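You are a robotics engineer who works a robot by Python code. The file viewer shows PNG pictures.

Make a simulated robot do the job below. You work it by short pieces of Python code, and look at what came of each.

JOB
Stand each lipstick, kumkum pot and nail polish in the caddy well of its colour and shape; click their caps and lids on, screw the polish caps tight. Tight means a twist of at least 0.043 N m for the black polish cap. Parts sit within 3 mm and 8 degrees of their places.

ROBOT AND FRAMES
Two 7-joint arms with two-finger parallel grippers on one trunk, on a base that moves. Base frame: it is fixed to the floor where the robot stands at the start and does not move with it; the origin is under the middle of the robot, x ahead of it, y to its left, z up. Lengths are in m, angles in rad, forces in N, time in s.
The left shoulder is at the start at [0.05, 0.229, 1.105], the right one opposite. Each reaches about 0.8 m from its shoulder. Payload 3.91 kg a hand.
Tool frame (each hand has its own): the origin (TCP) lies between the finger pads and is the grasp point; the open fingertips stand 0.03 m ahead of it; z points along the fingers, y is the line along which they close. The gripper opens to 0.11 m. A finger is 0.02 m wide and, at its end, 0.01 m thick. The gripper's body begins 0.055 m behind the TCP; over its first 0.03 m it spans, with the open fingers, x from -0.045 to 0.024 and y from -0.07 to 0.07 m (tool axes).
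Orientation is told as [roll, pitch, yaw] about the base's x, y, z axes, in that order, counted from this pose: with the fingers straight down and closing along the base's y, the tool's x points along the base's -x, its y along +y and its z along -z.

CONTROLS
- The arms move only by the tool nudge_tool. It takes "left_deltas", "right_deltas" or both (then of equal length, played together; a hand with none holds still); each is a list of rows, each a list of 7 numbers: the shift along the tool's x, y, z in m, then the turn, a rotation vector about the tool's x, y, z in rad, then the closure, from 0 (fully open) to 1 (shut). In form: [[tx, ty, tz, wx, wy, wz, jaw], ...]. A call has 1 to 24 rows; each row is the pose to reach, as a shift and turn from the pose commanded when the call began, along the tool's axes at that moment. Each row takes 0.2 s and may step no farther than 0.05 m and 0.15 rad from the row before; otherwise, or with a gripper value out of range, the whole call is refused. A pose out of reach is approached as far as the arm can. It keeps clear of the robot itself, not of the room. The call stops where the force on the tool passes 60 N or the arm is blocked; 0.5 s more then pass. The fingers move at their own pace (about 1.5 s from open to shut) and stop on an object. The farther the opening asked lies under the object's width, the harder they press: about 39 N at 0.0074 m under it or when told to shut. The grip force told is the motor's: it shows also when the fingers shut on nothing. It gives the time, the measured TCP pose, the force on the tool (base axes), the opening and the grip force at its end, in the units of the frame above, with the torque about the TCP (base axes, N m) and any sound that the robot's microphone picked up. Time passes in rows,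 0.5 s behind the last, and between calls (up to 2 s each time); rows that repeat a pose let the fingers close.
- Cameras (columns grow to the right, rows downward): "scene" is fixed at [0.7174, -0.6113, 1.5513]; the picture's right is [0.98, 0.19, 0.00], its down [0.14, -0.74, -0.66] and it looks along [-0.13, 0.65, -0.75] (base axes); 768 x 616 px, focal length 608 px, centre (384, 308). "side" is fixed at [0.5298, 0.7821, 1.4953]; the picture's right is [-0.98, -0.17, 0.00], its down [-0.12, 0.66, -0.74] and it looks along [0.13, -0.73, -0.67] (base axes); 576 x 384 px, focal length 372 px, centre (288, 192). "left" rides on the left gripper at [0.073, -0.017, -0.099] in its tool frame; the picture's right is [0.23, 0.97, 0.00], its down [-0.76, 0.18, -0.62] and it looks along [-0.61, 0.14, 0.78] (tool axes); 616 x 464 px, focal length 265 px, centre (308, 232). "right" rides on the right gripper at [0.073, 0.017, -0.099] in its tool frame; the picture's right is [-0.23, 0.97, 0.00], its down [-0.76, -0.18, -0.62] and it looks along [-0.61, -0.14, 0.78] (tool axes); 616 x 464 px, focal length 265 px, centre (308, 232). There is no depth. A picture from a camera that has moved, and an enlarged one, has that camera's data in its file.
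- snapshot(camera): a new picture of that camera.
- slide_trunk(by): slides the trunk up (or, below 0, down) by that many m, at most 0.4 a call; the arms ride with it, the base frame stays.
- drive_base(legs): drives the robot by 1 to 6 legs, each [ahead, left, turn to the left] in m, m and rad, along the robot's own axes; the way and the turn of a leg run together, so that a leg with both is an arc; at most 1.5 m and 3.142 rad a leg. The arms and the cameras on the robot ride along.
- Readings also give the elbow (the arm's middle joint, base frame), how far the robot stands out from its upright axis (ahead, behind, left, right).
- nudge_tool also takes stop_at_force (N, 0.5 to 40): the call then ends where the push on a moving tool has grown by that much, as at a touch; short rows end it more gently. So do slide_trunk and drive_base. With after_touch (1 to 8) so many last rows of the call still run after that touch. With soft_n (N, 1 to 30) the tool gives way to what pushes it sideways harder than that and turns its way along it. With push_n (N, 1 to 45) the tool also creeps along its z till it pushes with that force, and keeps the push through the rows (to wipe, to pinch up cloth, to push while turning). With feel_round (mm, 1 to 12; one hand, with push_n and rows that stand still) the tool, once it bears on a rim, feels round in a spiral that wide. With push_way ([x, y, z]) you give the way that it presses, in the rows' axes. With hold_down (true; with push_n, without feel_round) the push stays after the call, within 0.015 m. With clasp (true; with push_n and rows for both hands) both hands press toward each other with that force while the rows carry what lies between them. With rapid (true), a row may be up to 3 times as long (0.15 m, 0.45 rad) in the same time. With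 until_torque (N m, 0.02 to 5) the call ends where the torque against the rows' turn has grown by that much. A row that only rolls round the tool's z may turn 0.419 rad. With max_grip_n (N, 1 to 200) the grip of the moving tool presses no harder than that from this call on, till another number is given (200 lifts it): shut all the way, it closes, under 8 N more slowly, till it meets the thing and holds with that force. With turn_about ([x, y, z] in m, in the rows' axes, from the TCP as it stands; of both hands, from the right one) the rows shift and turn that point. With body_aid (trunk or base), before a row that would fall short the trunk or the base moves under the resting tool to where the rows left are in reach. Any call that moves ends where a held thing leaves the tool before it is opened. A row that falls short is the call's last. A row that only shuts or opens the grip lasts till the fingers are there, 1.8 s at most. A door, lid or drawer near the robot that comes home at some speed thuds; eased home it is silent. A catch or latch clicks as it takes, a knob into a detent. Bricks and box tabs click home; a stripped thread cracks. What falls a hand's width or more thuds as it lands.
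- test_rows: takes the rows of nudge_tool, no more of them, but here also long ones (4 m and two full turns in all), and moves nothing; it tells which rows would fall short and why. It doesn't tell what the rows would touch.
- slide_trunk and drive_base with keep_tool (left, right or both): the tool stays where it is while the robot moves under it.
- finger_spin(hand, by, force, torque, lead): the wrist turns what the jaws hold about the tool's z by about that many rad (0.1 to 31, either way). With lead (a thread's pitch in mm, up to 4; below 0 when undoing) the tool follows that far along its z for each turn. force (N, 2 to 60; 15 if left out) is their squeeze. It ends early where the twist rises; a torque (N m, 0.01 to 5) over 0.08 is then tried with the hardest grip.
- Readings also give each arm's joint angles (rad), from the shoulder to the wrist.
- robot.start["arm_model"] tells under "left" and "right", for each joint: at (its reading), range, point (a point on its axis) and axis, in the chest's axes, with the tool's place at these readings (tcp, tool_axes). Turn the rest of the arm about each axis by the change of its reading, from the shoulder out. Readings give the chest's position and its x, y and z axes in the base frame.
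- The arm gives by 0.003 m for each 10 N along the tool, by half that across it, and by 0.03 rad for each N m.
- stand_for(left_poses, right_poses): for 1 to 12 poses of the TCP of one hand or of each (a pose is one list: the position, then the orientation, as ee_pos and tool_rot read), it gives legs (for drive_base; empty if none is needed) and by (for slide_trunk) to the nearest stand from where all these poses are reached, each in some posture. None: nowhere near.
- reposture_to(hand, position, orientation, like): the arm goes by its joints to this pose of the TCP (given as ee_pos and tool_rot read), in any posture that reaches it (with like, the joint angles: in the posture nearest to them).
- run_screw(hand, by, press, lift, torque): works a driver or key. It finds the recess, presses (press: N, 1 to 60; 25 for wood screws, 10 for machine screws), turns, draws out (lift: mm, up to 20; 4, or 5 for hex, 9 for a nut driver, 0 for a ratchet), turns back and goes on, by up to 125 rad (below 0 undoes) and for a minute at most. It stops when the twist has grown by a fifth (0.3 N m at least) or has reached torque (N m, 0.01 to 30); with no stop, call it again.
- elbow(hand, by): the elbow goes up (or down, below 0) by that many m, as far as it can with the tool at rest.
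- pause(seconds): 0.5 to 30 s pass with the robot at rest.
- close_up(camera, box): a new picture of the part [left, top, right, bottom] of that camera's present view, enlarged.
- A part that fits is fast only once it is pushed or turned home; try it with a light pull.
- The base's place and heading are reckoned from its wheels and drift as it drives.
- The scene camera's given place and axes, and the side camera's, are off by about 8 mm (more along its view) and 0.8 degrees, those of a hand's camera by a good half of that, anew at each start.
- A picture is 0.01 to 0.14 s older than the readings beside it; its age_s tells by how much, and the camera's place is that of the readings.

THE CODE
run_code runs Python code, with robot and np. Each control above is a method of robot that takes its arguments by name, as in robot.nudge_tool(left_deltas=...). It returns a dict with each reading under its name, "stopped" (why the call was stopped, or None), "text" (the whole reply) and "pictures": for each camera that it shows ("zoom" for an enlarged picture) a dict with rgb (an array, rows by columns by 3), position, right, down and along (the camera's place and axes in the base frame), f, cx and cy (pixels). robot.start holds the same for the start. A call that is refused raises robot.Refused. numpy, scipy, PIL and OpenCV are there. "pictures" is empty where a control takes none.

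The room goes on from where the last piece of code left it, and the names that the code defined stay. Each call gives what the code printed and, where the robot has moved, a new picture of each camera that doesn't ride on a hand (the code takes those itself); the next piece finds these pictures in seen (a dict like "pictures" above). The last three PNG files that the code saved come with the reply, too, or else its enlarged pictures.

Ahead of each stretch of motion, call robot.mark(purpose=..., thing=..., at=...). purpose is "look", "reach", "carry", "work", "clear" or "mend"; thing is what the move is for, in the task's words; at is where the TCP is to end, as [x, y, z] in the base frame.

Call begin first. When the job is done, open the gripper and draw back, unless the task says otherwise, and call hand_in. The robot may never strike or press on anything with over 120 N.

Request:
begin()

```text
The code runs in /workdir/runs/start0.
clock: 0.0
left_ee_pos: [0.3888, 0.1517, 1.0293]
left_tool_rot: [0.0, 0.0, 0.002]
left_ft_force: [-0.2, -0.4, -0.4]
left_torque: [0.01, -0.03, 0.01]
left_opening: 0.1098
left_grasp_force: 0.1
left_joint angles: [1.946, 0.754, -1.63, 1.99, -1.241, 1.641, -1.901]
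left_elbow: [0.2727, 0.4284, 1.1922]
right_ee_pos: [0.3275, -0.1284, 1.1069]
right_tool_rot: [0.0, 0.001, -0.001]
right_ft_force: [-0.1, -0.9, -0.5]
right_torque: [-0.01, 0.01, 0.0]
right_opening: 0.11
right_grasp_force: 0.1
right_joint angles: [1.752, 0.627, -1.086, 2.046, -1.134, 2.011, -1.587]
right_elbow: [0.3041, -0.397, 1.1603]
trunk travel left (down, up): [-0.325, 0.178]
robot x, y, heading: [0.0007, -0.0012, -0.003]
stands out: [0.434, 0.295, 0.487, 0.465]
chest position: [0.0004, -0.0006, 1.1043]
chest axes: [[1.0, 0.0, 0.0], [0.0, 1.0, 0.0], [0.0, 0.0, 1.0]]
at 0 s; pictures: scene, side
```

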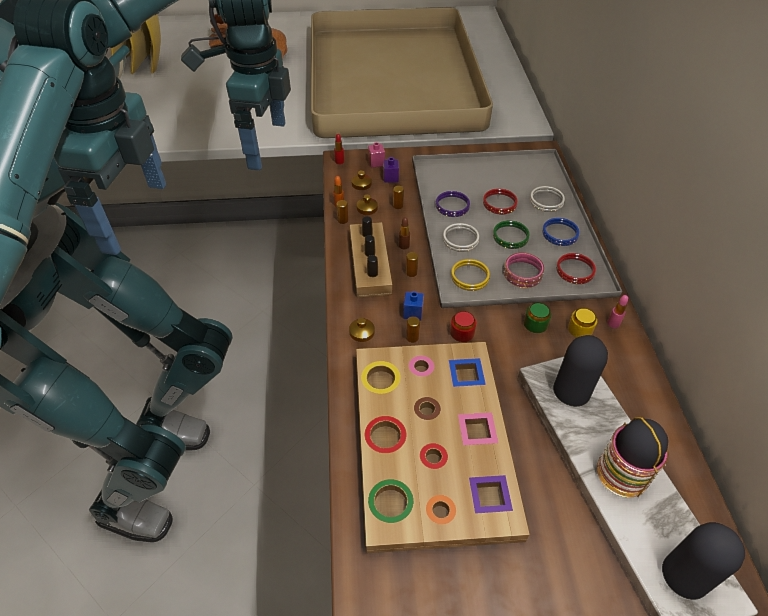

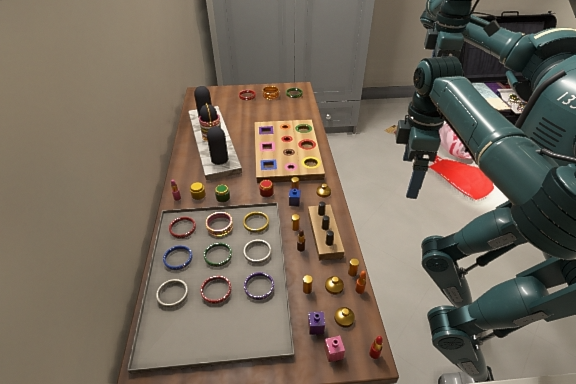

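```python
from PIL import Image
import os
print(robot.start.keys())
print(robot.start['text'])
print(robot.start['arm_model'])
for k,p in robot.start['pictures'].items():
    print(k,{a:b for a,b in p.items() if a!='rgb'})
def save(p,n):
    Image.fromarray(p['rgb'] if isinstance(p,dict) else p).save(n)
Z={}
def cu(cam,box,n):
    r=robot.close_up(camera=cam,box=box)
    p=r['pictures']['zoom']; Z[n]=p; save(p,n+'.png')
    print(n,p['rgb'].shape,{a:b for a,b in p.items() if a!='rgb'})
    return p
cu('scene',[310,120,450,240],'a')
cu('scene',[330,205,490,355],'b')
cu('scene',[335,330,555,560],'c')
```

```text
dict_keys(['stopped', 'text', 'clock', 'left_ee_pos', 'left_tool_rot', 'left_ft_force', 'left_torque', 'left_opening', 'left_grasp_force', 'left_joint angles', 'left_elbow', 'right_ee_pos', 'right_tool_rot', 'right_ft_force', 'right_torque', 'right_opening', 'right_grasp_force', 'right_joint angles', 'right_elbow', 'trunk travel left (down, up)', 'robot x, y, heading', 'stands out', 'chest position', 'chest axes', 'pictures', 'arm_model'])
clock: 0.0
left_ee_pos: [0.3888, 0.1517, 1.0293]
left_tool_rot: [0.0, 0.0, 0.002]
left_ft_force: [-0.2, -0.4, -0.4]
left_torque: [0.01, -0.03, 0.01]
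left_opening: 0.1098
left_grasp_force: 0.1
left_joint angles: [1.946, 0.754, -1.63, 1.99, -1.241, 1.641, -1.901]
left_elbow: [0.2727, 0.4284, 1.1922]
right_ee_pos: [0.3275, -0.1284, 1.1069]
right_tool_rot: [0.0, 0.001, -0.001]
right_ft_force: [-0.1, -0.9, -0.5]
right_torque: [-0.01, 0.01, 0.0]
right_opening: 0.11
right_grasp_force: 0.1
right_joint angles: [1.752, 0.627, -1.086, 2.046, -1.134, 2.011, -1.587]
right_elbow: [0.3041, -0.397, 1.1603]
trunk travel left (down, up): [-0.325, 0.178]
robot x, y, heading: [0.0007, -0.0012, -0.003]
stands out: [0.434, 0.295, 0.487, 0.465]
chest position: [0.0004, -0.0006, 1.1043]
chest axes: [[1.0, 0.0, 0.0], [0.0, 1.0, 0.0], [0.0, 0.0, 1.0]]
{'left': {'at': [1.94657, 0.75451, -1.62944, 1.98933, -1.24041, 1.64131, -1.90136], 'range': [[-1.15192, 2.96706], [-0.40143, 2.56563], [-2.56563, 2.56563], [0.03491, 2.51327], [-2.86234, 2.86234], [-2.00713, 2.00713], [-3.00197, 3.00197]], 'point': [[0.05, 0.1646, 0.0], [0.05, 0.229, 0.0], [0.113, 0.2927, 0.0249], [0.2733, 0.4268, 0.0868], [0.3222, 0.3428, 0.1001], [0.3886, 0.1505, 0.1146], [0.3886, 0.1505, 0.0596]], 'axis': [[0.0, -1.0, 0.0], [-0.3671, 0.0, 0.9302], [-0.6778, -0.6849, -0.2675], [0.3291, 0.0427, -0.9433], [-0.3253, 0.9429, -0.0708], [0.9453, 0.3262, 0.0006], [-0.0007, 0.0001, 1.0]], 'slides': [False, False, False, False, False, False, False], 'tcp': [0.3887, 0.1505, -0.0754], 'tool_axes': [[-1.0, -0.0017, -0.0007], [-0.0017, 1.0, -0.0001], [0.0007, -0.0001, -1.0]]}, 'right': {'at': [1.75266, 0.62588, -1.08525, 2.04483, -1.13464, 2.00992, -1.5865], 'range': [[-1.15192, 2.96706], [-0.40143, 2.56563], [-2.56563, 2.56563], [0.03491, 2.51327], [-2.86234, 2.86234], [-2.00713, 2.00713], [-3.00197, 3.00197]], 'point': [[0.05, -0.1646, 0.0], [0.05, -0.229, 0.0], [0.1241, -0.2835, 0.0136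], [0.3056, -0.3963, 0.0565], [0.325, -0.3133, 0.1049], [0.328, -0.1286, 0.1916], [0.328, -0.1287, 0.1366]], 'axis': [[0.0, -1.0, 0.0], [0.1808, 0.0, -0.9835], [0.7971, -0.5859, 0.1465], [-0.4288, -0.3783, 0.8204], [0.0145, 0.9051, 0.4249], [-0.9999, 0.0161, -0.0002], [0.0002, -0.0003, -1.0]], 'slides': [False, False, False, False, False, False, False], 'tcp': [0.3281, -0.1287, 0.0016], 'tool_axes': [[-1.0, 0.0004, -0.0002], [0.0004, 1.0, -0.0003], [0.0002, -0.0003, -1.0]]}}
scene {'position': array([ 0.7174, -0.6113,  1.5513]), 'right': array([0.9815, 0.1916, 0.    ]), 'down': array([ 0.144 , -0.7376, -0.6597]), 'along': array([-0.1264,  0.6475, -0.7515]), 'f': 608.1, 'cx': 384.0, 'cy': 308.0, 'age_s': 0.073}
right {'position': array([ 0.2554, -0.1116,  1.207 ]), 'right': array([2.274e-01, 9.737e-01, 3.000e-04]), 'down': array([ 0.7611, -0.1779,  0.6237]), 'along': array([ 0.6074, -0.1417, -0.7817]), 'f': 264.9, 'cx': 308.0, 'cy': 232.0, 'age_s': 0.043}
left {'position': array([0.3151, 0.1332, 1.1282]), 'right': array([-0.2285,  0.9736,  0.0013]), 'down': array([0.7619, 0.178 , 0.6228]), 'along': array([ 0.6061,  0.1433, -0.7824]), 'f': 264.9, 'cx': 308.0, 'cy': 232.0, 'age_s': 0.048}
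side {'position': array([0.5298, 0.7821, 1.4953]), 'right': array([-0.9847, -0.1745,  0.    ]), 'down': array([-0.1173,  0.6617, -0.7405]), 'along': array([ 0.1292, -0.7292, -0.672 ]), 'f': 371.9, 'cx': 288.0, 'cy': 192.0, 'age_s': 0.102}
a (616, 768, 3) {'position': array([ 0.7174, -0.6113,  1.5513]), 'right': array([0.9815, 0.1916, 0.    ]), 'down': array([ 0.144 , -0.7376, -0.6597]), 'along': array([-0.1264,  0.6475, -0.7515]), 'f': 3121.6, 'cx': 404.5, 'cy': 965.1, 'age_s': 0.073}
b (616, 768, 3) {'position': array([ 0.7174, -0.6113,  1.5513]), 'right': array([0.9815, 0.1916, 0.    ]), 'down': array([ 0.144 , -0.7376, -0.6597]), 'along': array([-0.1264,  0.6475, -0.7515]), 'f': 2497.3, 'cx': 277.2, 'cy': 423.0, 'age_s': 0.073}
c (616, 768, 3) {'position': array([ 0.7174, -0.6113,  1.5513]), 'right': array([0.9815, 0.1916, 0.    ]), 'down': array([ 0.144 , -0.7376, -0.6597]), 'along': array([-0.1264,  0.6475, -0.7515]), 'f': 1628.7, 'cx': 220.6, 'cy': -58.9, 'age_s': 0.073}
at 0 s; pictures: a.png, b.png, c.png
```

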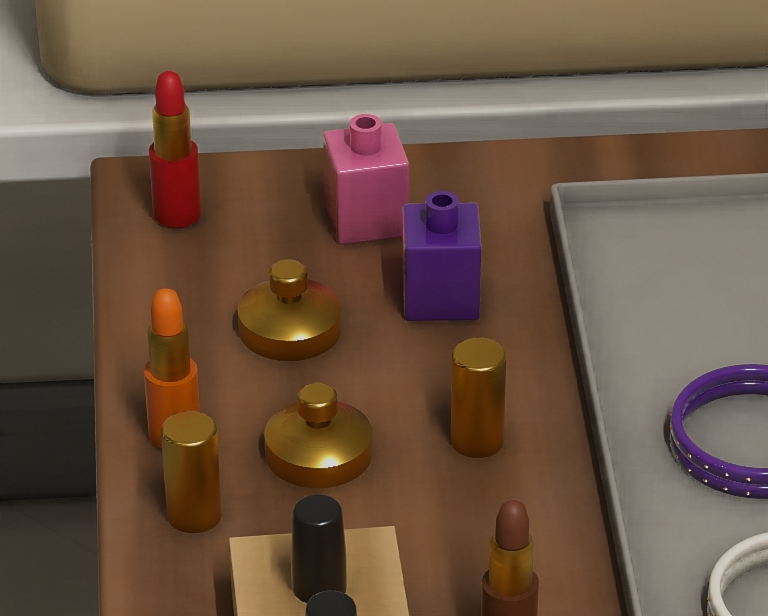

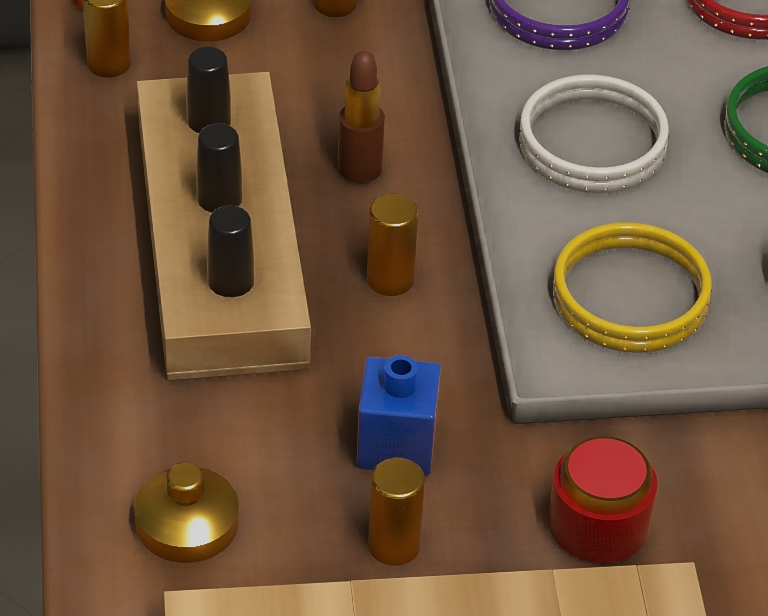

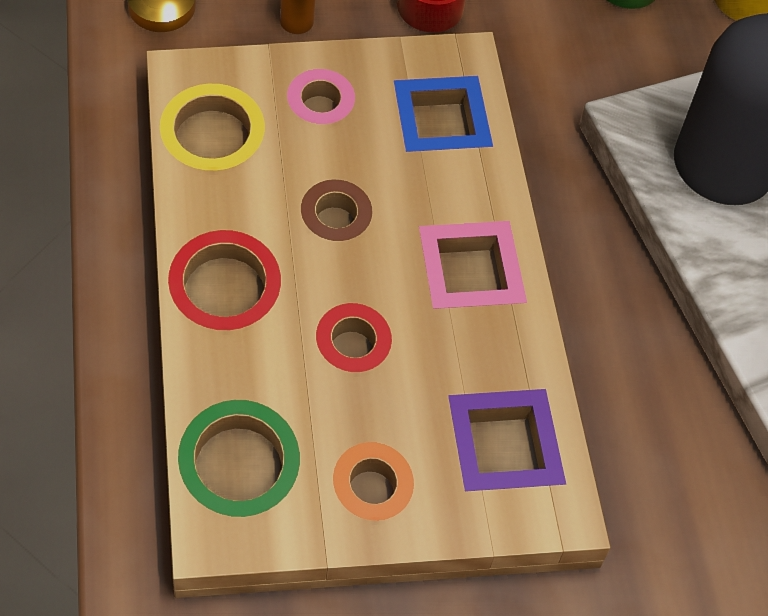

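```python
cu('scene',[505,260,645,370],'d')
cu('side',[285,250,395,370],'e')
cu('side',[250,165,350,265],'f')
```

```text
d (616, 768, 3) {'position': array([ 0.7174, -0.6113,  1.5513]), 'right': array([0.9815, 0.1916, 0.    ]), 'down': array([ 0.144 , -0.7376, -0.6597]), 'along': array([-0.1264,  0.6475, -0.7515]), 'f': 3335.9, 'cx': -663.8, 'cy': 269.6, 'age_s': 0.073}
e (384, 576, 3) {'position': array([0.5298, 0.7821, 1.4953]), 'right': array([-0.9847, -0.1745,  0.    ]), 'down': array([-0.1173,  0.6617, -0.7405]), 'along': array([ 0.1292, -0.7292, -0.672 ]), 'f': 1190.0, 'cx': 121.6, 'cy': -185.6, 'age_s': 0.102}
f (384, 576, 3) {'position': array([0.5298, 0.7821, 1.4953]), 'right': array([-0.9847, -0.1745,  0.    ]), 'down': array([-0.1173,  0.6617, -0.7405]), 'along': array([ 0.1292, -0.7292, -0.672 ]), 'f': 1428.0, 'cx': 241.9, 'cy': 103.7, 'age_s': 0.102}
at 0 s; pictures: d.png, e.png, f.png
```

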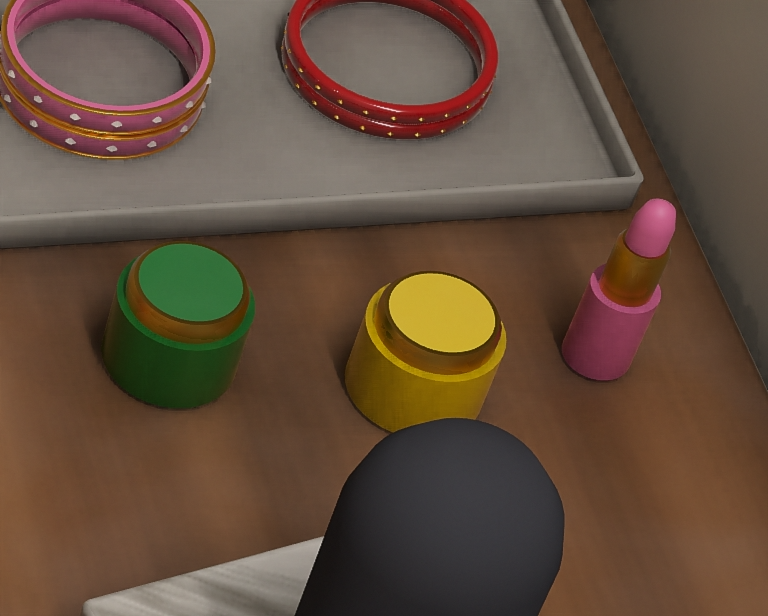

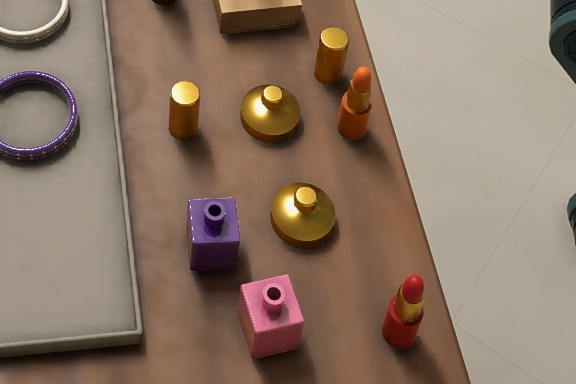

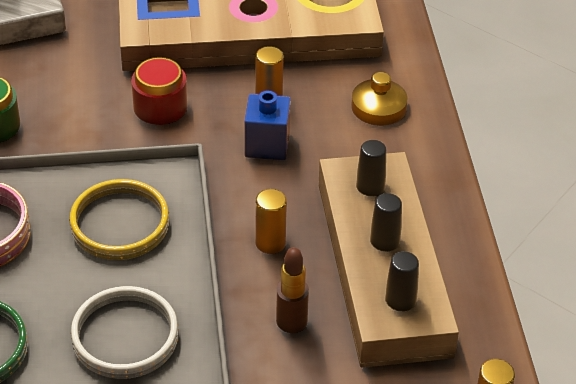

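```python
cu('side',[240,112,340,185],'g')
cu('side',[160,160,250,220],'h')
save(np.hstack([robot.start['pictures']['left']['rgb'],robot.start['pictures']['right']['rgb']]),'hands.png')
```

```text
g (384, 576, 3) {'position': array([0.5298, 0.7821, 1.4953]), 'right': array([-0.9847, -0.1745,  0.    ]), 'down': array([-0.1173,  0.6617, -0.7405]), 'along': array([ 0.1292, -0.7292, -0.672 ]), 'f': 1956.1, 'cx': 277.5, 'cy': 420.8, 'age_s': 0.102}
h (384, 576, 3) {'position': array([0.5298, 0.7821, 1.4953]), 'right': array([-0.9847, -0.1745,  0.    ]), 'down': array([-0.1173,  0.6617, -0.7405]), 'along': array([ 0.1292, -0.7292, -0.672 ]), 'f': 2380.0, 'cx': 819.2, 'cy': 204.8, 'age_s': 0.102}
at 0 s; pictures: g.png, h.png, hands.png
```

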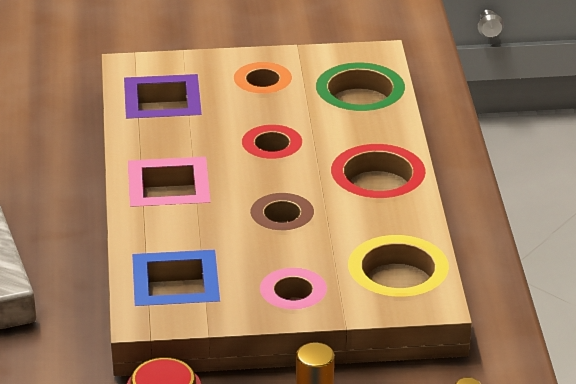

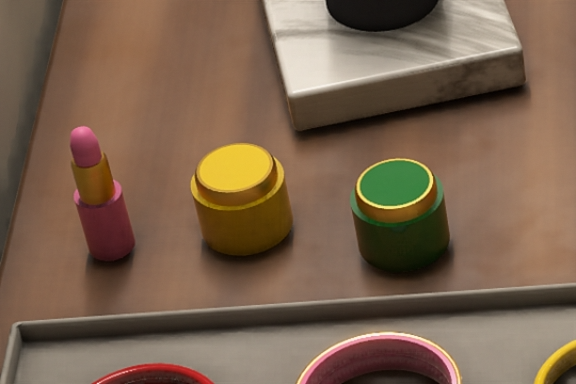

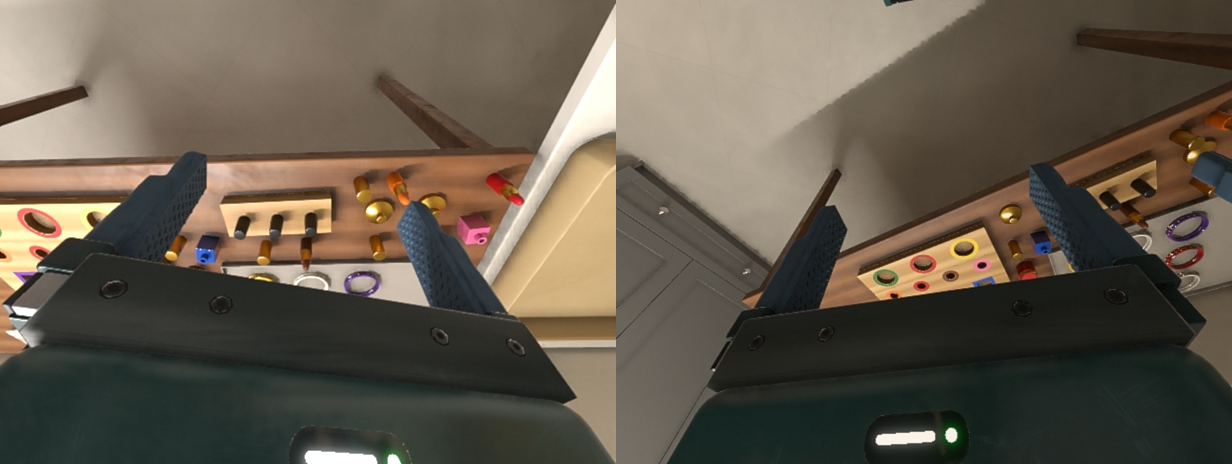

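```python
np.set_printoptions(precision=4,suppress=True,linewidth=160)
def ray(p,uv):
    d=p['along']+p['right']*(uv[0]-p['cx'])/p['f']+p['down']*(uv[1]-p['cy'])/p['f']
    return np.array(p['position']),d/np.linalg.norm(d)
def tri(rs):
    A=np.zeros((3,3));b=np.zeros(3)
    for o,d in rs:
        M=np.eye(3)-np.outer(d,d);A+=M;b+=M@o
    x=np.linalg.solve(A,b)
    return x,[float(np.linalg.norm(np.cross(x-o,d))) for o,d in rs]
def proj(p,X):
    X=np.asarray(X)-p['position']
    z=X@p['along']
    return np.stack([p['cx']+p['f']*(X@p['right'])/z,p['cy']+p['f']*(X@p['down'])/z],-1)
def onz(p,uv,z):
    o,d=ray(p,uv);return o+d*(z-o[2])/d[2]
obs={
'ls_red':{'a':(169,76),'e':(414,281)},
'po_pink':{'a':(365,123),'e':(273,293)},
'po_purple':{'a':(442,201),'e':(214,211)},
'lid1':{'a':(288,270),'e':(306,195)},
'lid2':{'a':(317,394),'e':(272,94)},
'ls_orange':{'a':(166,294),'e':(363,71)},
'capA':{'a':(190,428),'e':(333,38)},
'capB':{'a':(479,354),'e':(185,91)},
'bk1':{'b':(208,59),'f':(404,261)},
'bk2':{'b':(218,136),'f':(387,202)},
'bk3':{'b':(230,219),'f':(372,149)},
'ls_brown':{'b':(364,55),'f':(294,251)},
'capC':{'b':(393,209),'f':(271,199)},
'po_blue':{'b':(401,365),'f':(268,97)},
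'capD':{'b':(398,477),'f':(270,55)},
'lid3':{'b':(184,474),'f':(381,78)},
'pot_red':{'b':(606,468),'f':(159,73)},
'pot_green':{'d':(187,283),'h':(395,183)},
'pot_yellow':{'d':(441,312),'h':(235,167)},
'ls_pink':{'d':(659,205),'h':(82,130)},
'w_yellow':{'c':(212,127),'g':(398,265)},
'w_red':{'c':(224,279),'g':(378,171)},
'w_green':{'c':(239,458),'g':(360,86)},
'w_lpink':{'c':(321,96),'g':(293,288)},
'w_lbrown':{'c':(336,210),'g':(282,211)},
'w_lred':{'c':(353,337),'g':(272,141)},
'w_lorange':{'c':(373,481),'g':(262,77)},
'w_blue':{'c':(443,113),'g':(176,277)},
'w_pink':{'c':(473,264),'g':(169,181)},
'w_purple':{'c':(507,439),'g':(162,96)},
}
for k,o in obs.items():
    x,e=tri([ray(Z[n],uv) for n,uv in o.items()]);print(k,x,np.round(e,4))
cu('left',[330,140,540,260],'l1')
cu('left',[150,160,350,290],'l2')
cu('right',[230,190,450,320],'r1')
```

```text
ls_red [0.4202 0.4375 0.8498] [0.0031 0.0031]
po_pink [0.4972 0.449  0.8308] [0.003 0.003]
po_purple [0.537  0.4036 0.8302] [0.0027 0.0027]
lid1 [0.4815 0.3722 0.8122] [0.0025 0.0025]
lid2 [0.5087 0.3    0.8115] [0.0027 0.0027]
ls_orange [0.4528 0.2988 0.8499] [0.0026 0.0026]
capA [0.4711 0.2556 0.8246] [0.0027 0.0027]
capB [0.5668 0.3178 0.8255] [0.0023 0.0023]
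bk1 [0.5314 0.1975 0.8443] [0.0023 0.0023]
bk2 [0.5462 0.1501 0.8444] [0.0026 0.0026]
bk3 [0.5609 0.1031 0.8436] [0.0025 0.0025]
ls_brown [0.5978 0.2065 0.8501] [0.002 0.002]
capC [0.6219 0.1416 0.8245] [0.0021 0.0021]
po_blue [0.6395 0.0497 0.8297] [0.0016 0.0016]
capD [ 0.6467 -0.0022  0.8237] [0.0013 0.0013]
lid3 [ 0.5645 -0.006   0.811 ] [0.0021 0.0021]
pot_red [0.7239 0.0236 0.8167] [0.0013 0.0013]
pot_green [0.84   0.0644 0.8171] [0.0014 0.0014]
pot_yellow [0.9118 0.0667 0.8173] [0.0007 0.0007]
ls_pink [0.9649 0.0897 0.8497] [0.0006 0.0006]
w_yellow [ 0.6155 -0.1061  0.8086] [0.0015 0.0015]
w_red [ 0.6398 -0.1971  0.8081] [0.0014 0.0014]
w_green [ 0.6646 -0.2896  0.8078] [0.0011 0.0011]
w_lpink [ 0.6712 -0.074   0.8091] [0.0014 0.0014]
w_lbrown [ 0.6901 -0.1456  0.8087] [0.0013 0.0013]
w_lred [ 0.7091 -0.217   0.8084] [0.0012 0.0012]
w_lorange [ 0.7286 -0.2886  0.808 ] [0.0011 0.0011]
w_blue [ 0.7389 -0.0724  0.8089] [0.0009 0.0009]
w_pink [ 0.7636 -0.1641  0.8084] [0.0005 0.0005]
w_purple [ 0.7883 -0.2557  0.8077] [0.0005 0.0005]
l1 (464, 616, 3) {'position': array([0.3151, 0.1332, 1.1282]), 'right': array([-0.2285,  0.9736,  0.0013]), 'down': array([0.7619, 0.178 , 0.6228]), 'along': array([ 0.6061,  0.1433, -0.7824]), 'f': 777.0, 'cx': -64.5, 'cy': 325.9, 'age_s': 0.048}
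l2 (464, 616, 3) {'position': array([0.3151, 0.1332, 1.1282]), 'right': array([-0.2285,  0.9736,  0.0013]), 'down': array([0.7619, 0.178 , 0.6228]), 'along': array([ 0.6061,  0.1433, -0.7824]), 'f': 815.8, 'cx': 486.6, 'cy': 253.6, 'age_s': 0.048}
r1 (464, 616, 3) {'position': array([ 0.2554, -0.1116,  1.207 ]), 'right': array([0.2274, 0.9737, 0.0003]), 'down': array([ 0.7611, -0.1779,  0.6237]), 'along': array([ 0.6074, -0.1417, -0.7817]), 'f': 741.7, 'cx': 218.4, 'cy': 167.6, 'age_s': 0.043}
at 0 s; pictures: l1.png, l2.png, r1.png
```

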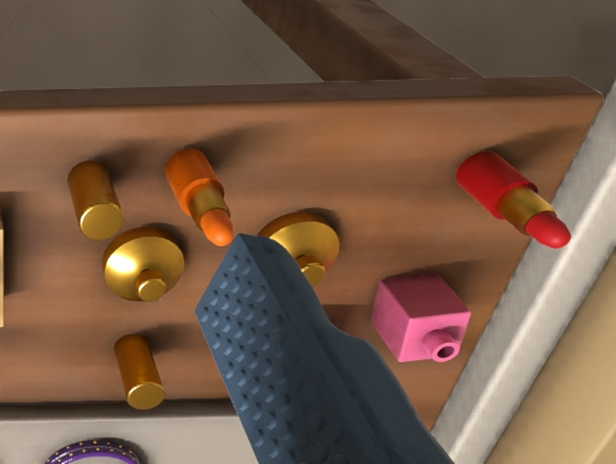

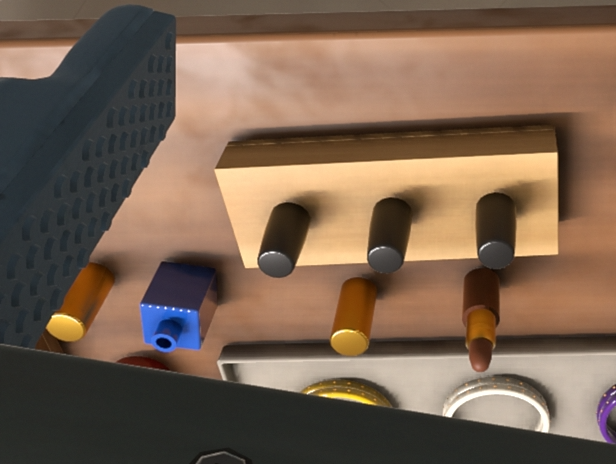

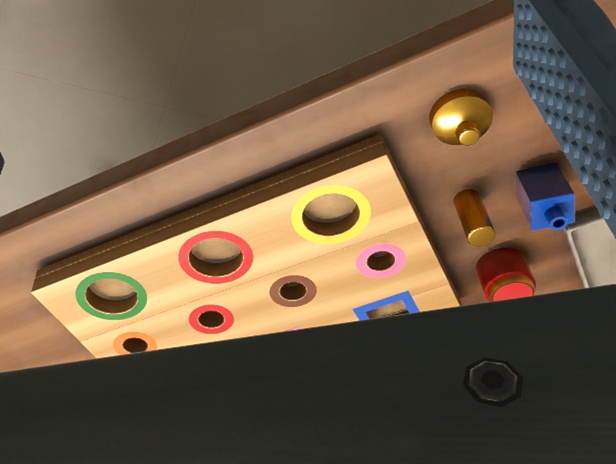

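```python
import cv2, pickle, time
from scipy.spatial.transform import Rotation as Ro
from scipy.optimize import least_squares
from scipy import ndimage as ndi
BASE={k:{a:b for a,b in p.items()} for k,p in robot.start['pictures'].items()}
def mosaic(cam,box,S=6):
    P=BASE[cam];H,W=P['rgb'].shape[:2]
    tw,th=W/S,H/S
    x0,y0,x1,y1=box
    out=np.zeros((int((y1-y0)*S),int((x1-x0)*S),3),np.uint8)
    M={'f':P['f']*S,'cx':(P['cx']-x0)*S,'cy':(P['cy']-y0)*S,'cam':cam}
    nx=max(1,int(np.ceil((x1-x0-2)/(tw-2))));ny=max(1,int(np.ceil((y1-y0-2)/(th-2))))
    for xa in np.linspace(x0,x1-tw,nx):
        for ya in np.linspace(y0,y1-th,ny):
            p=robot.close_up(camera=cam,box=[float(xa),float(ya),float(xa+tw),float(ya+th)])['pictures']['zoom']
            s=M['f']/p['f']
            A=np.array([[s,0,M['cx']-s*p['cx']],[0,s,M['cy']-s*p['cy']]])
            w=cv2.warpAffine(p['rgb'],A,out.shape[1::-1],flags=cv2.INTER_LINEAR,borderMode=cv2.BORDER_REPLICATE)
            m=cv2.warpAffine(np.ones((H,W),np.float32),A,out.shape[1::-1])>0.5
            out[m]=w[m]
            for k in('position','right','down','along'):M[k]=p[k]
    print(p['f'],p['cx'],p['cy'],(P['cx']-xa)*S,(P['cy']-ya)*S)
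    M['rgb']=out
    return M
t=time.time()
MS=mosaic('scene',[300,110,768,616]);print(time.time()-t)
MD=mosaic('side',[110,76,410,384]);print(time.time()-t)
save(cv2.resize(MS['rgb'],None,fx=.4,fy=.4,interpolation=cv2.INTER_AREA),'ms.png')
save(cv2.resize(MD['rgb'],None,fx=.6,fy=.6,interpolation=cv2.INTER_AREA),'md.png')
```

```text
3647.5 -1535.3 -1231.4 -1536.0 -1232.0000000000002
20.72821807861328
2231.2 -156.0 -768.0 -156.0 -768.0
29.249270915985107
at 0 s; pictures: ms.png, md.png
```

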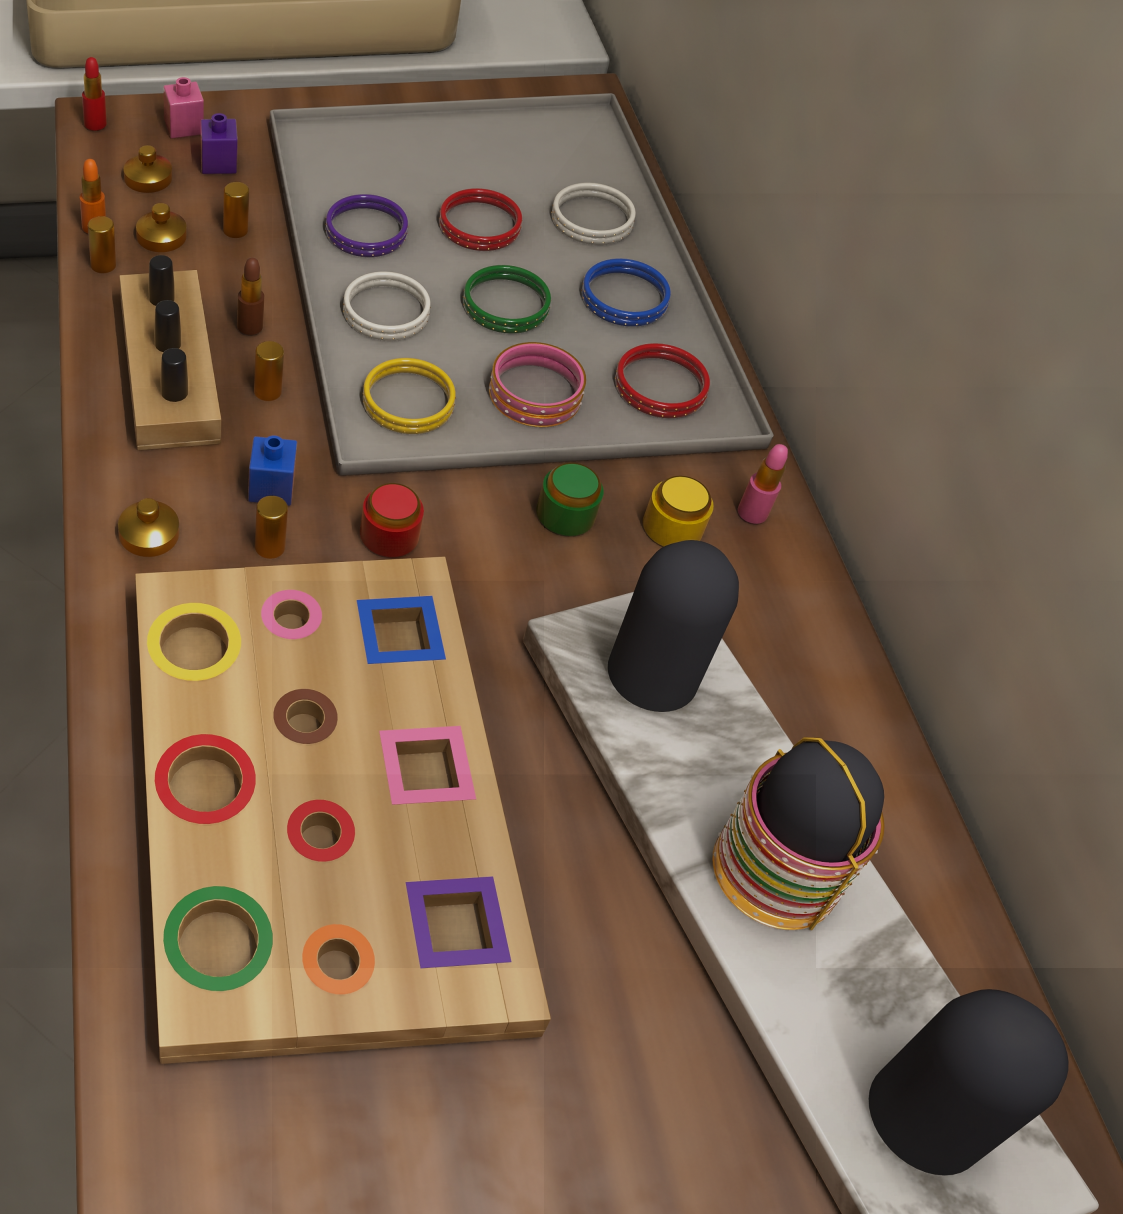

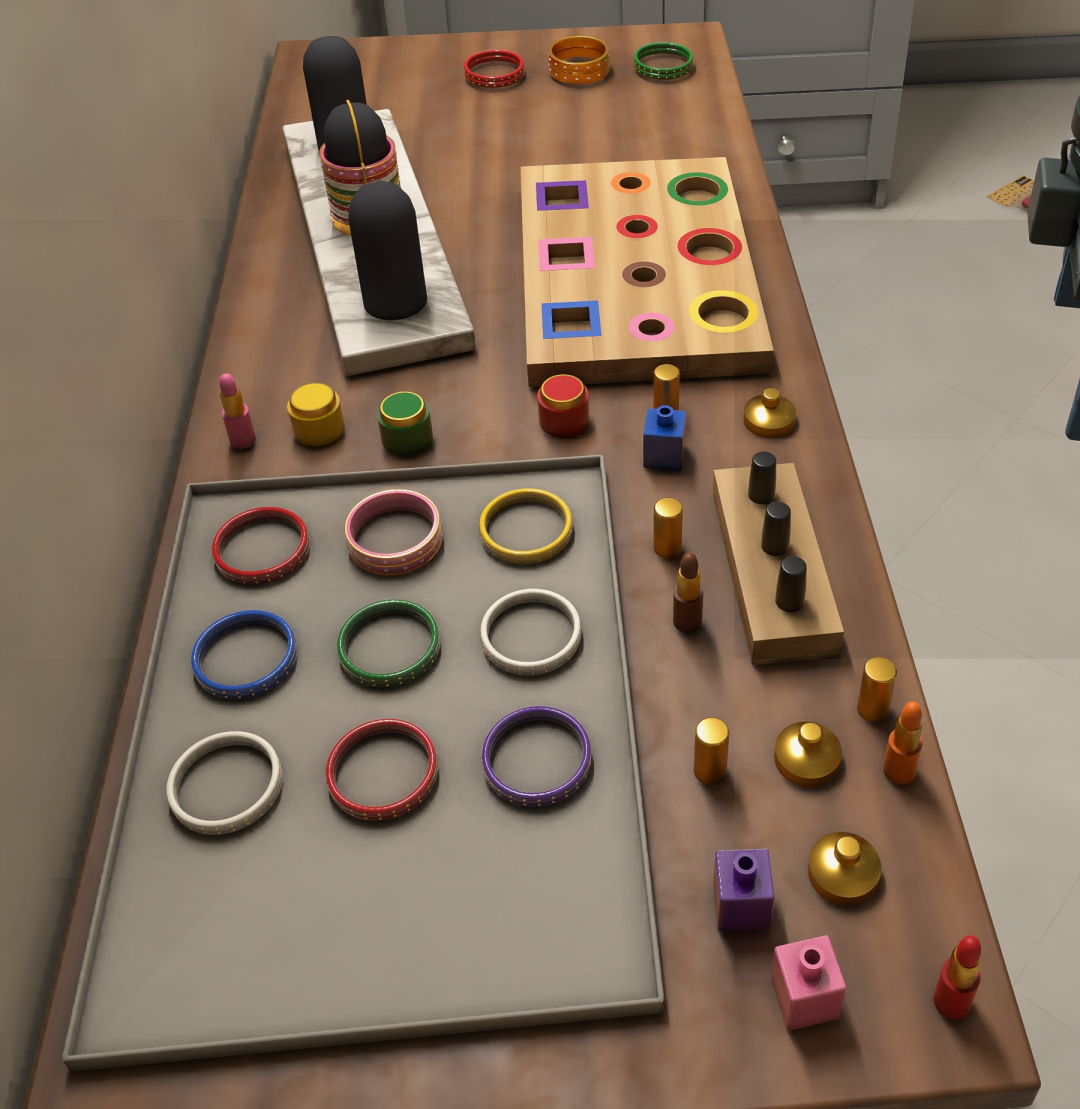

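```python
lib=r'''
import numpy as np, cv2
from scipy.spatial.transform import Rotation as Ro
from scipy.optimize import least_squares
from scipy import ndimage as ndi
def Rz(a): return Ro.from_rotvec([0,0,a]).as_matrix()
def RV(v): return Ro.from_rotvec(v).as_matrix()
# ---- shapes: profile list of (r,z); edges: which circles are used
def profile(t,P):
    g=lambda k:float(P[k][0])
    if t=='ls':  return [(g('ls_r'),0),(g('ls_r'),g('ls_h')),(g('ls_r2'),g('ls_h')),(g('ls_r2'),g('ls_h2')),(g('ls_r3'),g('ls_h2')),(g('ls_r3')*.9,g('ls_h2')+.008),(.002,g('ls_h2')+.016)],[0,1,2],[0,2]
    if t=='cap': return [(g('cap_r'),0),(g('cap_r'),g('cap_h')-.0008),(g('cap_r')-.0008,g('cap_h'))],[0,1],[0]
    if t=='pot': return [(g('pot_r'),0),(g('pot_r'),g('pot_h')),(g('pot_r2'),g('pot_h')),(g('pot_r2'),g('pot_h2')),(g('pot_r3'),g('pot_h2'))],[0,1,2,4],[0]
    if t=='lid': return [(g('lid_r'),0),(g('lid_r'),g('lid_h')),(.012,g('lid_h')+.005),(.004,g('lid_h')+.007),(.004,g('lid_h2')),(g('lid_r2'),g('lid_h2')),(g('lid_r2'),g('lid_h3'))],[0,1,5,6],[0,5]
    if t=='bk':  return [(g('bk_r'),0),(g('bk_r'),g('bk_h')*.7),(g('bk_r2'),g('bk_h'))],[0,2],[0,1]
    if t=='po':  return [(g('po_r'),g('po_h')),(g('po_r'),g('po_h2')),(g('po_r2'),g('po_h2'))],[1,2],[0]
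WELLS={'w_yellow':(-1,1),'w_red':(-1,0),'w_green':(-1,-1),'w_lpink':(0,1.5),'w_lbrown':(0,.5),'w_lred':(0,-.5),'w_lorange':(0,-1.5),'w_blue':(1,1),'w_pink':(1,0),'w_purple':(1,-1)}
def well_local(n,P):
    i,j=WELLS[n];c=P['cd_lay']
    return np.array([[c[0],c[1],c[2]][i+1],j*(c[3] if i else c[4]),0.])
def otype(n):
    for t in('ls','cap','pot','lid','bk','po','caddy'):
        if n.startswith(t):return t
def inside(t,P,X,m=.00025):
    if t=='caddy':return np.zeros(X.shape[:-1],bool)
    pr=profile(t,P)[0];r=np.hypot(X[...,0],X[...,1]);z=X[...,2];o=np.zeros(r.shape,bool)
    for (r0,z0),(r1,z1) in zip(pr[:-1],pr[1:]):
        if z1>z0+1e-6:o|=(z>=z0)&(z<z1-(m if r1>0 else 0)*.5)&(r<r0+(r1-r0)*(z-z0)/(z1-z0)-m)
    if t=='po':
        a=P['po_a'][0];o|=(abs(X[...,0])<a-m)&(abs(X[...,1])<a-m)&(z>0)&(z<P['po_h'][0]-m)
    return o
def circ(r,z,n,c=(0,0)):
    a=np.arange(n)*2*np.pi/n
    return np.c_[c[0]+r*np.cos(a),c[1]+r*np.sin(a),np.full(n,z)],np.c_[-np.sin(a),np.cos(a),np.zeros(n)]
def seg(a,b,n,e=.12):
    a=np.array(a,float);b=np.array(b,float);s=np.linspace(e,1-e,n)[:,None]
    return a+(b-a)*s,np.tile((b-a)/np.linalg.norm(b-a),(n,1))
def sq(a,b,z,n,c=(0,0)):
    C=[(c[0]+sx*a,c[1]+sy*b,z) for sx,sy in((1,1),(-1,1),(-1,-1),(1,-1))]
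    return [seg(C[i],C[(i+1)%4],n) for i in range(4)]
def curves(t,P,cl):
    L=[]
    if t=='caddy':
        d=P['cd_dim'];L+=sq(d[0],d[1],0,16)
        w=P['cd_w']
        for n,(i,j) in WELLS.items():
            c=well_local(n,P)
            if i==-1:L+=[circ(w[0],0,32,c)]
            if i==0:L+=[circ(w[1],0,24,c)]
            if i==1:L+=sq(w[2],w[2],0,7,c)+sq(w[3],w[3],0,5,c)
    else:
        pr,ci,si=profile(t,P)
        for i in ci:L.append(circ(pr[i][0],pr[i][1],36 if t in('pot','lid') and i<5 else 20))
        for i in si:
            (r0,z0),(r1,z1)=pr[i],pr[i+1];k=(r1-r0)/(z1-z0)
            ph=np.arctan2(cl[1],cl[0]);da=np.arccos(np.clip((r0+k*(cl[2]-z0))/np.hypot(cl[0],cl[1]),-1,1))
            for a in(ph+da,ph-da):
                L.append(seg((r0*np.cos(a),r0*np.sin(a),z0),(r1*np.cos(a),r1*np.sin(a),z1),4 if t in('lid','po') else 10))
        if t=='po':
            a=P['po_a'][0];h=P['po_h'][0]
            L+=sq(a,a,0,8)+sq(a,a,h,8)
            for sx in(1,-1):
                for sy in(1,-1):L.append(seg((sx*a,sy*a,0),(sx*a,sy*a,h),8))
    return np.vstack([l[0] for l in L]),np.vstack([l[1] for l in L])
R0=np.diag([-1.,1,-1])
def toolR(rpy):return Ro.from_euler('xyz',rpy).as_matrix()@R0
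def camof(im,P):
    R=np.c_[im['right'],im['down'],im['along']];o=np.array(im['position'],float)
    c=P['cam_'+im['cam']]
    o=o+R@c[:3];R=R@RV(c[3:])
    if im.get('own') in P:
        c=P[im['own']];o=o+R@c[:3];R=R@RV(c[3:])
    return o,R
def pj(im,P,X,oR=None):
    o,R=oR or camof(im,P);Y=(np.asarray(X)-o)@R
    return np.stack([im['cx']+im['f']*Y[...,0]/Y[...,2],im['cy']+im['f']*Y[...,1]/Y[...,2]],-1)
def rayc(im,P,uv):
    o,R=camof(im,P);d=R@np.array([(uv[0]-im['cx'])/im['f'],(uv[1]-im['cy'])/im['f'],1]);return o,d/np.linalg.norm(d)
def onzc(im,P,uv,z):
    o,d=rayc(im,P,uv);return o+d*(z-o[2])/d[2]
def opose(n,P,im=None):
    if n.endswith('@'):   # held: offset in a frame that is level when the tool points down
        q=P[n];T=im['tool'];Rl=T[1]@R0
        return T[0]+Rl@q[:3],Rl@RV([q[3],q[4],0])@Rz(q[5])
    q=P[n];t=otype(n)
    if len(q)==6:return q[:3],RV([q[3],q[4],0])@Rz(q[5])
    z=P['zt'][0]+(P['rack_h'][0] if t=='bk' else P['cd_h'][0] if t=='caddy' else 0)
    return np.array([q[0],q[1],z]),Rz(q[2] if len(q)>2 else 0)
def wpts(n,P,im,oR=None):
    o,R=oR or camof(im,P);p,Q=opose(n,P,im)
    X,T=curves(otype(n),P,(o-p)@Q)
    return X@Q.T+p,T@Q.T
def visible(X,im,P,names):
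    o,R=camof(im,P);d=o-X;d/=np.linalg.norm(d,axis=1)[:,None]
    s=np.r_[np.arange(.0004,.01,.0004),np.arange(.01,.12,.0015)]
    Y=X[:,None]+d[:,None]*s[None,:,None];v=np.ones(len(X),bool)
    for n in names:
        p,Q=opose(n,P,im)
        if otype(n)=='caddy':
            L=(X-p)@Q;v&=~((abs(L[:,0])<P['cd_dim'][0])&(abs(L[:,1])<P['cd_dim'][1])&(L[:,2]<-.0005))
            continue
        if np.min(np.linalg.norm(X-p,axis=1))>.13:continue
        v&=~inside(otype(n),P,(Y-p)@Q).any(1)
    return v&(((X-o)@R)[:,2]>.02)
def prep(im,sig):
    k='_g%.1f'%sig
    if k not in im:
        a=np.sqrt(im['rgb'].astype(np.float32)+8)*16
        im[k]=cv2.GaussianBlur(a,(0,0),sig)
    return im[k]
def measure(im,n,P,names,w,sig=1.0,thr=1.2):
    X,T=wpts(n,P,im);uv=pj(im,P,X);t=pj(im,P,X+T*1e-4)-uv
    t/=np.linalg.norm(t,axis=1)[:,None]+1e-12;N=np.c_[-t[:,1],t[:,0]]
    H,W=im['rgb'].shape[:2]
    v=visible(X,im,P,names)&(uv[:,0]>w+2)&(uv[:,0]<W-w-2)&(uv[:,1]>w+2)&(uv[:,1]<H-w-2)
    if im.get('mask') is not None:
        ii=np.clip(uv,0,[W-1,H-1]).astype(int);v&=~im['mask'][ii[:,1],ii[:,0]]
    s=np.arange(-w-1,w+1.01,.25);G=prep(im,sig)
    Q=(uv[:,None]+N[:,None]*s[None,:,None]-.5)
    V=np.stack([ndi.map_coordinates(G[...,c],[Q[...,1],Q[...,0]],order=1,mode='nearest') for c in range(3)],-1)
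    g=np.linalg.norm(ndi.gaussian_filter1d(V,2,axis=1,order=1),axis=2)*4
    lm=np.zeros_like(g,bool);lm[:,4:-4]=(g[:,4:-4]>=g[:,3:-5])&(g[:,4:-4]>=g[:,5:-3])
    sc=g*lm*np.exp(-.5*(s/(w*.7))**2);k=np.clip(sc.argmax(1),1,len(s)-2);i=np.arange(len(k))
    a,b,c=g[i,k-1],g[i,k],g[i,k+1];ds=np.clip(.5*(a-c)/(a-2*b+c-1e-9),-1,1)*.25
    v&=(b>thr)&(sc.max(1)>0)
    return dict(im=im,n=n,v=v,N=N[v],pt=(uv+N*(s[k]+ds)[:,None])[v])
def resid(m,P):
    oR=camof(m['im'],P);X,_=wpts(m['n'],P,m['im'],oR)
    return ((pj(m['im'],P,X[m['v']],oR)-m['pt'])*m['N']).sum(1)/m['im'].get('sd',1.)
def deps(m,k):
    n=m['n'];t=otype(n)
    return k in(n,'cam_'+m['im']['cam'],m['im'].get('own'),'zt') or (k in DIMS and (k.startswith(t+'_') or (t=='caddy' and k.startswith('cd_')) or (t=='bk' and k=='rack_h')))
def solve(ms,P,free,extra=None,it=4):
    # free: name -> (prior mean or None, sigma)
    ks=list(free);off=np.cumsum([0]+[len(P[k]) for k in ks])
    for _ in range(it):
        A=np.zeros((off[-1],)*2);b=np.zeros(off[-1])
        for m in ms+([None] if extra else []):
            f=(lambda:resid(m,P)) if m else (lambda:extra(P))
            r=f()
            if not len(r):continue
            idx=[];J=[]
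            for k,o in zip(ks,off):
                if m and not deps(m,k):continue
                sg=np.broadcast_to(free[k][1],P[k].shape)
                for j in range(len(P[k])):
                    if sg[j]<1e-7:continue
                    P[k][j]+=1e-6;J.append((f()-r)/1e-6);P[k][j]-=1e-6;idx.append(o+j)
            if not idx:continue
            J=np.array(J).T;w=1/(1+r**2) if m else np.ones(len(r))
            A[np.ix_(idx,idx)]+=J.T@(J*w[:,None]);b[idx]+=J.T@(w*r)
        for k,o in zip(ks,off):
            n=len(P[k]);sg=np.maximum(np.broadcast_to(free[k][1],(n,)),1e-9);mu=P[k] if free[k][0] is None else free[k][0]
            A[np.arange(o,o+n),np.arange(o,o+n)]+=1/sg**2;b[o:o+n]+=(P[k]-mu)/sg**2
        d=-np.linalg.solve(A,b)
        for k,o in zip(ks,off):P[k]=P[k]+d[o:o+len(P[k])]
    sd=np.sqrt(np.diag(np.linalg.inv(A)))
    return {k:sd[o:o+len(P[k])] for k,o in zip(ks,off)}
def overlay(im,ns,P,names=None,box=None,sc=2,ms=None,pad=14):
    pts=[]
    for n in ns:
        X,_=wpts(n,P,im);pts.append(pj(im,P,X[visible(X,im,P,names or ns)]))
    pts=np.vstack(pts);H,W=im['rgb'].shape[:2]
    if box is None:box=[*(pts.min(0)-pad),*(pts.max(0)+pad)]
    if isinstance(box,str):box=[0,0,W,H]
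    x0,y0,x1,y1=[int(v) for v in np.clip(box,0,[W-2,H-2,W,H])]
    a=cv2.resize(im['rgb'][y0:max(y1,y0+2),x0:max(x1,x0+2)],None,fx=sc,fy=sc,interpolation=cv2.INTER_CUBIC)
    for p in pts:
        q=((p-[x0,y0])*sc-.5)*16
        if np.all(abs(q)<1e6):cv2.circle(a,(int(q[0]),int(q[1])),16,(0,255,255),-1,cv2.LINE_AA,4)
    return a
def tile(L,W=1400):
    rows=[[]];x=0
    for a in L:
        if x+a.shape[1]>W and rows[-1]:rows.append([]);x=0
        rows[-1].append(a);x+=a.shape[1]
    W=max(sum(a.shape[1] for a in r) for r in rows)
    o=np.zeros((sum(max(a.shape[0] for a in r) for r in rows),W,3),np.uint8);y=0
    for r in rows:
        x=0
        for a in r:o[y:y+a.shape[0],x:x+a.shape[1]]=a;x+=a.shape[1]
        y+=max(a.shape[0] for a in r)
    return o
'''
open('lib.py','w').write(lib);exec(lib)
D0=dict(ls_r=.010,ls_h=.034,ls_r2=.0076,ls_h2=.053,ls_r3=.006,cap_r=.0103,cap_h=.043,pot_r=.020,pot_h=.029,pot_r2=.0175,pot_h2=.036,pot_r3=.016,
 lid_r=.020,lid_h=.010,lid_r2=.007,lid_h2=.021,lid_h3=.030,bk_r=.0095,bk_r2=.008,bk_h=.036,rack_h=.026,po_a=.015,po_h=.038,po_r=.0065,po_h2=.049,po_r2=.004,
 cd_h=.027,cd_dim=[.096,.15],cd_lay=[-.063,0,.065,.095,.074],cd_w=[.029,.019,.024,.0165])
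DIMS=set(D0)
P={k:np.atleast_1d(np.array(v,float)) for k,v in D0.items()}
T0={k:tri([ray(Z[n],uv) for n,uv in o.items()])[0] for k,o in obs.items()}
NAMES=[k for k in T0 if not k.startswith('w_')]
for k in NAMES:P[k]=T0[k][:2].copy()
P['zt']=np.array([.7815])
for c in('scene','side','left','right'):P['cam_'+c]=np.zeros(6)
for n in Z:Z[n]['cam']={'l':'left','r':'right'}.get(n[0],'scene' if n in 'abcd' else 'side')
# first: point bundle adjustment with like heights
obs['po_pink']['l1']=(446,352);obs['capA']['l1']=(101,222);obs['capB']['l1']=(145,396);obs['lid2']['l1']=(151,290)
obs['bk1']['l2']=(496,254);obs['bk2']['l2']=(385,259);obs['bk3']['l2']=(275,264);obs['capC']['l2']=(349,342);obs['po_blue']['l2']=(163,343);obs['capD']['l2']=(65,327)
for k,uv in dict(w_yellow=(331,214),w_red=(216,257),w_green=(111,295),w_lpink=(381,260),w_lbrown=(293,291),w_lred=(211,319),lid3=(469,136),capD=(481,236),po_blue=(558,223)).items():obs[k]['r1']=uv
ks=list(obs);grp=lambda k:'w' if k.startswith('w_') else otype(k);gs=sorted({grp(k) for k in ks});cams=['scene','side','left','right']
def unp(x):
    for i,c in enumerate(cams):P['cam_'+c]=x[6*i:6*i+6].copy()
    return {k:np.r_[x[24+len(gs)+2*i:26+len(gs)+2*i],x[24+gs.index(grp(k))]] for i,k in enumerate(ks)}
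SG={'scene':np.r_[.005,.005,.008,[.008]*3],'side':np.r_[.005,.005,.008,[.008]*3],'left':np.r_[.003,.003,.004,[.005]*3],'right':np.r_[.003,.003,.004,[.005]*3]}
def fn(x):
    X=unp(x);r=[(pj(Z[n],P,X[k])-np.array(uv)-.5)/1.5 for k in ks for n,uv in obs[k].items()]
    return np.r_[np.ravel(r),np.concatenate([P['cam_'+c]/SG[c] for c in cams])]
x0=np.r_[np.zeros(24),[np.mean([T0[k][2] for k in ks if grp(k)==g]) for g in gs],np.ravel([T0[k][:2] for k in ks])]
s=least_squares(fn,x0);T1=unp(s.x);print(np.std(s.fun))
for c in cams:print(c,P['cam_'+c])
for k in ks:print(k,T1[k],T1[k]-T0[k])
```

```text
0.3435683749847357
scene [0.0017 0.0055 0.0019 0.0001 0.0039 0.0039]
side [-0.0022 -0.0034  0.0076  0.0025 -0.0001  0.0012]
left [ 0.0009  0.0017  0.0022 -0.0009 -0.001  -0.0071]
right [ 0.0004 -0.0023 -0.0061  0.0031  0.0008 -0.0026]
ls_red [0.4274 0.4304 0.8495] [ 0.0072 -0.0071 -0.0003]
po_pink [0.5042 0.4417 0.83  ] [ 0.0069 -0.0074 -0.0008]
po_purple [0.5436 0.3958 0.83  ] [ 0.0066 -0.0078 -0.0002]
lid1 [0.4883 0.3651 0.8115] [ 0.0068 -0.0071 -0.0006]
lid2 [0.5152 0.2924 0.8115] [ 0.0065 -0.0075  0.    ]
ls_orange [0.4595 0.2921 0.8495] [ 0.0067 -0.0067 -0.0005]
capA [0.4775 0.2488 0.8244] [ 0.0063 -0.0068 -0.0002]
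capB [0.5731 0.3106 0.8244] [ 0.0063 -0.0071 -0.0011]
bk1 [0.5374 0.1907 0.844 ] [ 0.006  -0.0068 -0.0003]
bk2 [0.5518 0.1432 0.844 ] [ 0.0056 -0.0068 -0.0005]
bk3 [0.5664 0.0958 0.844 ] [ 0.0055 -0.0073  0.0003]
ls_brown [0.6036 0.1991 0.8495] [ 0.0058 -0.0074 -0.0006]
capC [0.6274 0.1343 0.8244] [ 0.0055 -0.0073 -0.0001]
po_blue [0.6449 0.042  0.83  ] [ 0.0054 -0.0077  0.0003]
capD [ 0.6517 -0.0092  0.8244] [ 0.0051 -0.007   0.0007]
lid3 [ 0.5698 -0.0126  0.8115] [ 0.0052 -0.0066  0.0006]
pot_red [0.7287 0.016  0.8172] [ 0.0048 -0.0076  0.0006]
pot_green [0.8443 0.0561 0.8172] [ 0.0043 -0.0083  0.0002]
pot_yellow [0.916  0.0583 0.8172] [ 0.0043 -0.0084 -0.0001]
ls_pink [0.9691 0.0809 0.8495] [ 0.0042 -0.0088 -0.0002]
w_yellow [ 0.6203 -0.112   0.8097] [ 0.0048 -0.006   0.0011]
w_red [ 0.6442 -0.203   0.8097] [ 0.0045 -0.0058  0.0016]
w_green [ 0.6685 -0.2948  0.8097] [ 0.0039 -0.0052  0.0019]
w_lpink [ 0.6759 -0.0807  0.8097] [ 0.0047 -0.0067  0.0007]
w_lbrown [ 0.6946 -0.152   0.8097] [ 0.0044 -0.0064  0.001 ]
w_lred [ 0.7131 -0.2231  0.8097] [ 0.004  -0.0061  0.0013]
w_lorange [ 0.7321 -0.2943  0.8097] [ 0.0035 -0.0057  0.0017]
w_blue [ 0.7433 -0.0796  0.8097] [ 0.0044 -0.0072  0.0008]
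w_pink [ 0.7675 -0.1709  0.8097] [ 0.004  -0.0068  0.0013]
w_purple [ 0.7917 -0.262   0.8097] [ 0.0034 -0.0063  0.002 ]
at 0 s; pictures: none, as the robot has not moved
```

```python
for k in NAMES:P[k]=T1[k][:2].copy()
d=T1['w_lpink']-T1['w_lorange'];TH=np.arctan2(-d[0],d[1]);print(np.degrees(TH))
c=(T1['w_lpink']+T1['w_lorange'])/2
P['caddy']=np.r_[c[:2],TH]
for n in WELLS:print(n,(T1[n]-c)@Rz(TH))
for uv in[(147,51),(493,32),(609,547),(173,580)]:print((onzc(Z['c'],P,uv,c[2])-c)@Rz(TH))
def yaw(im,a,b,z):
    d=onzc(im,P,b,z)-onzc(im,P,a,z);print(np.linalg.norm(d));return np.arctan2(d[1],d[0])
P['po_pink']=np.r_[P['po_pink'],yaw(Z['a'],(335,172),(408,165),.82)]
P['po_purple']=np.r_[P['po_purple'],yaw(Z['a'],(403,247),(481,247),.82)]
P['po_blue']=np.r_[P['po_blue'],yaw(Z['b'],(360,412),(435,418),.82)]
print([np.degrees(P[k][2]) for k in('po_pink','po_purple','po_blue')])
ALL=NAMES+['caddy']
save(tile([overlay(MS,[n],P,ALL) for n in NAMES]),'o1.png')
save(tile([overlay(MD,[n],P,ALL) for n in NAMES]),'o2.png')
save(overlay(MS,['caddy'],P,ALL,sc=1),'o3.png')
```

```text
14.748737613807524
w_yellow [-0.0617  0.0943  0.    ]
w_red [-0.0617  0.0003  0.    ]
w_green [-0.0617 -0.0948  0.    ]
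w_lpink [0.     0.1104 0.    ]
w_lbrown [-0.0001  0.0367  0.    ]
w_lred [-0.0002 -0.0367  0.    ]
w_lorange [-0.     -0.1104  0.    ]
w_blue [0.0655 0.0944 0.    ]
w_pink [ 0.0657 -0.0001  0.    ]
w_purple [ 0.0658 -0.0943  0.    ]
[-0.0953  0.149   0.    ]
[ 0.1033  0.1488 -0.    ]
[ 0.1024 -0.1483  0.    ]
[-0.0957 -0.1492  0.    ]
0.029491489160223868
0.030265260090781086
0.02917733530062185
[np.float64(20.112562140378664), np.float64(10.761768117346342), np.float64(4.6357401576197645)]
at 0 s; pictures: o1.png, o2.png, o3.png
```

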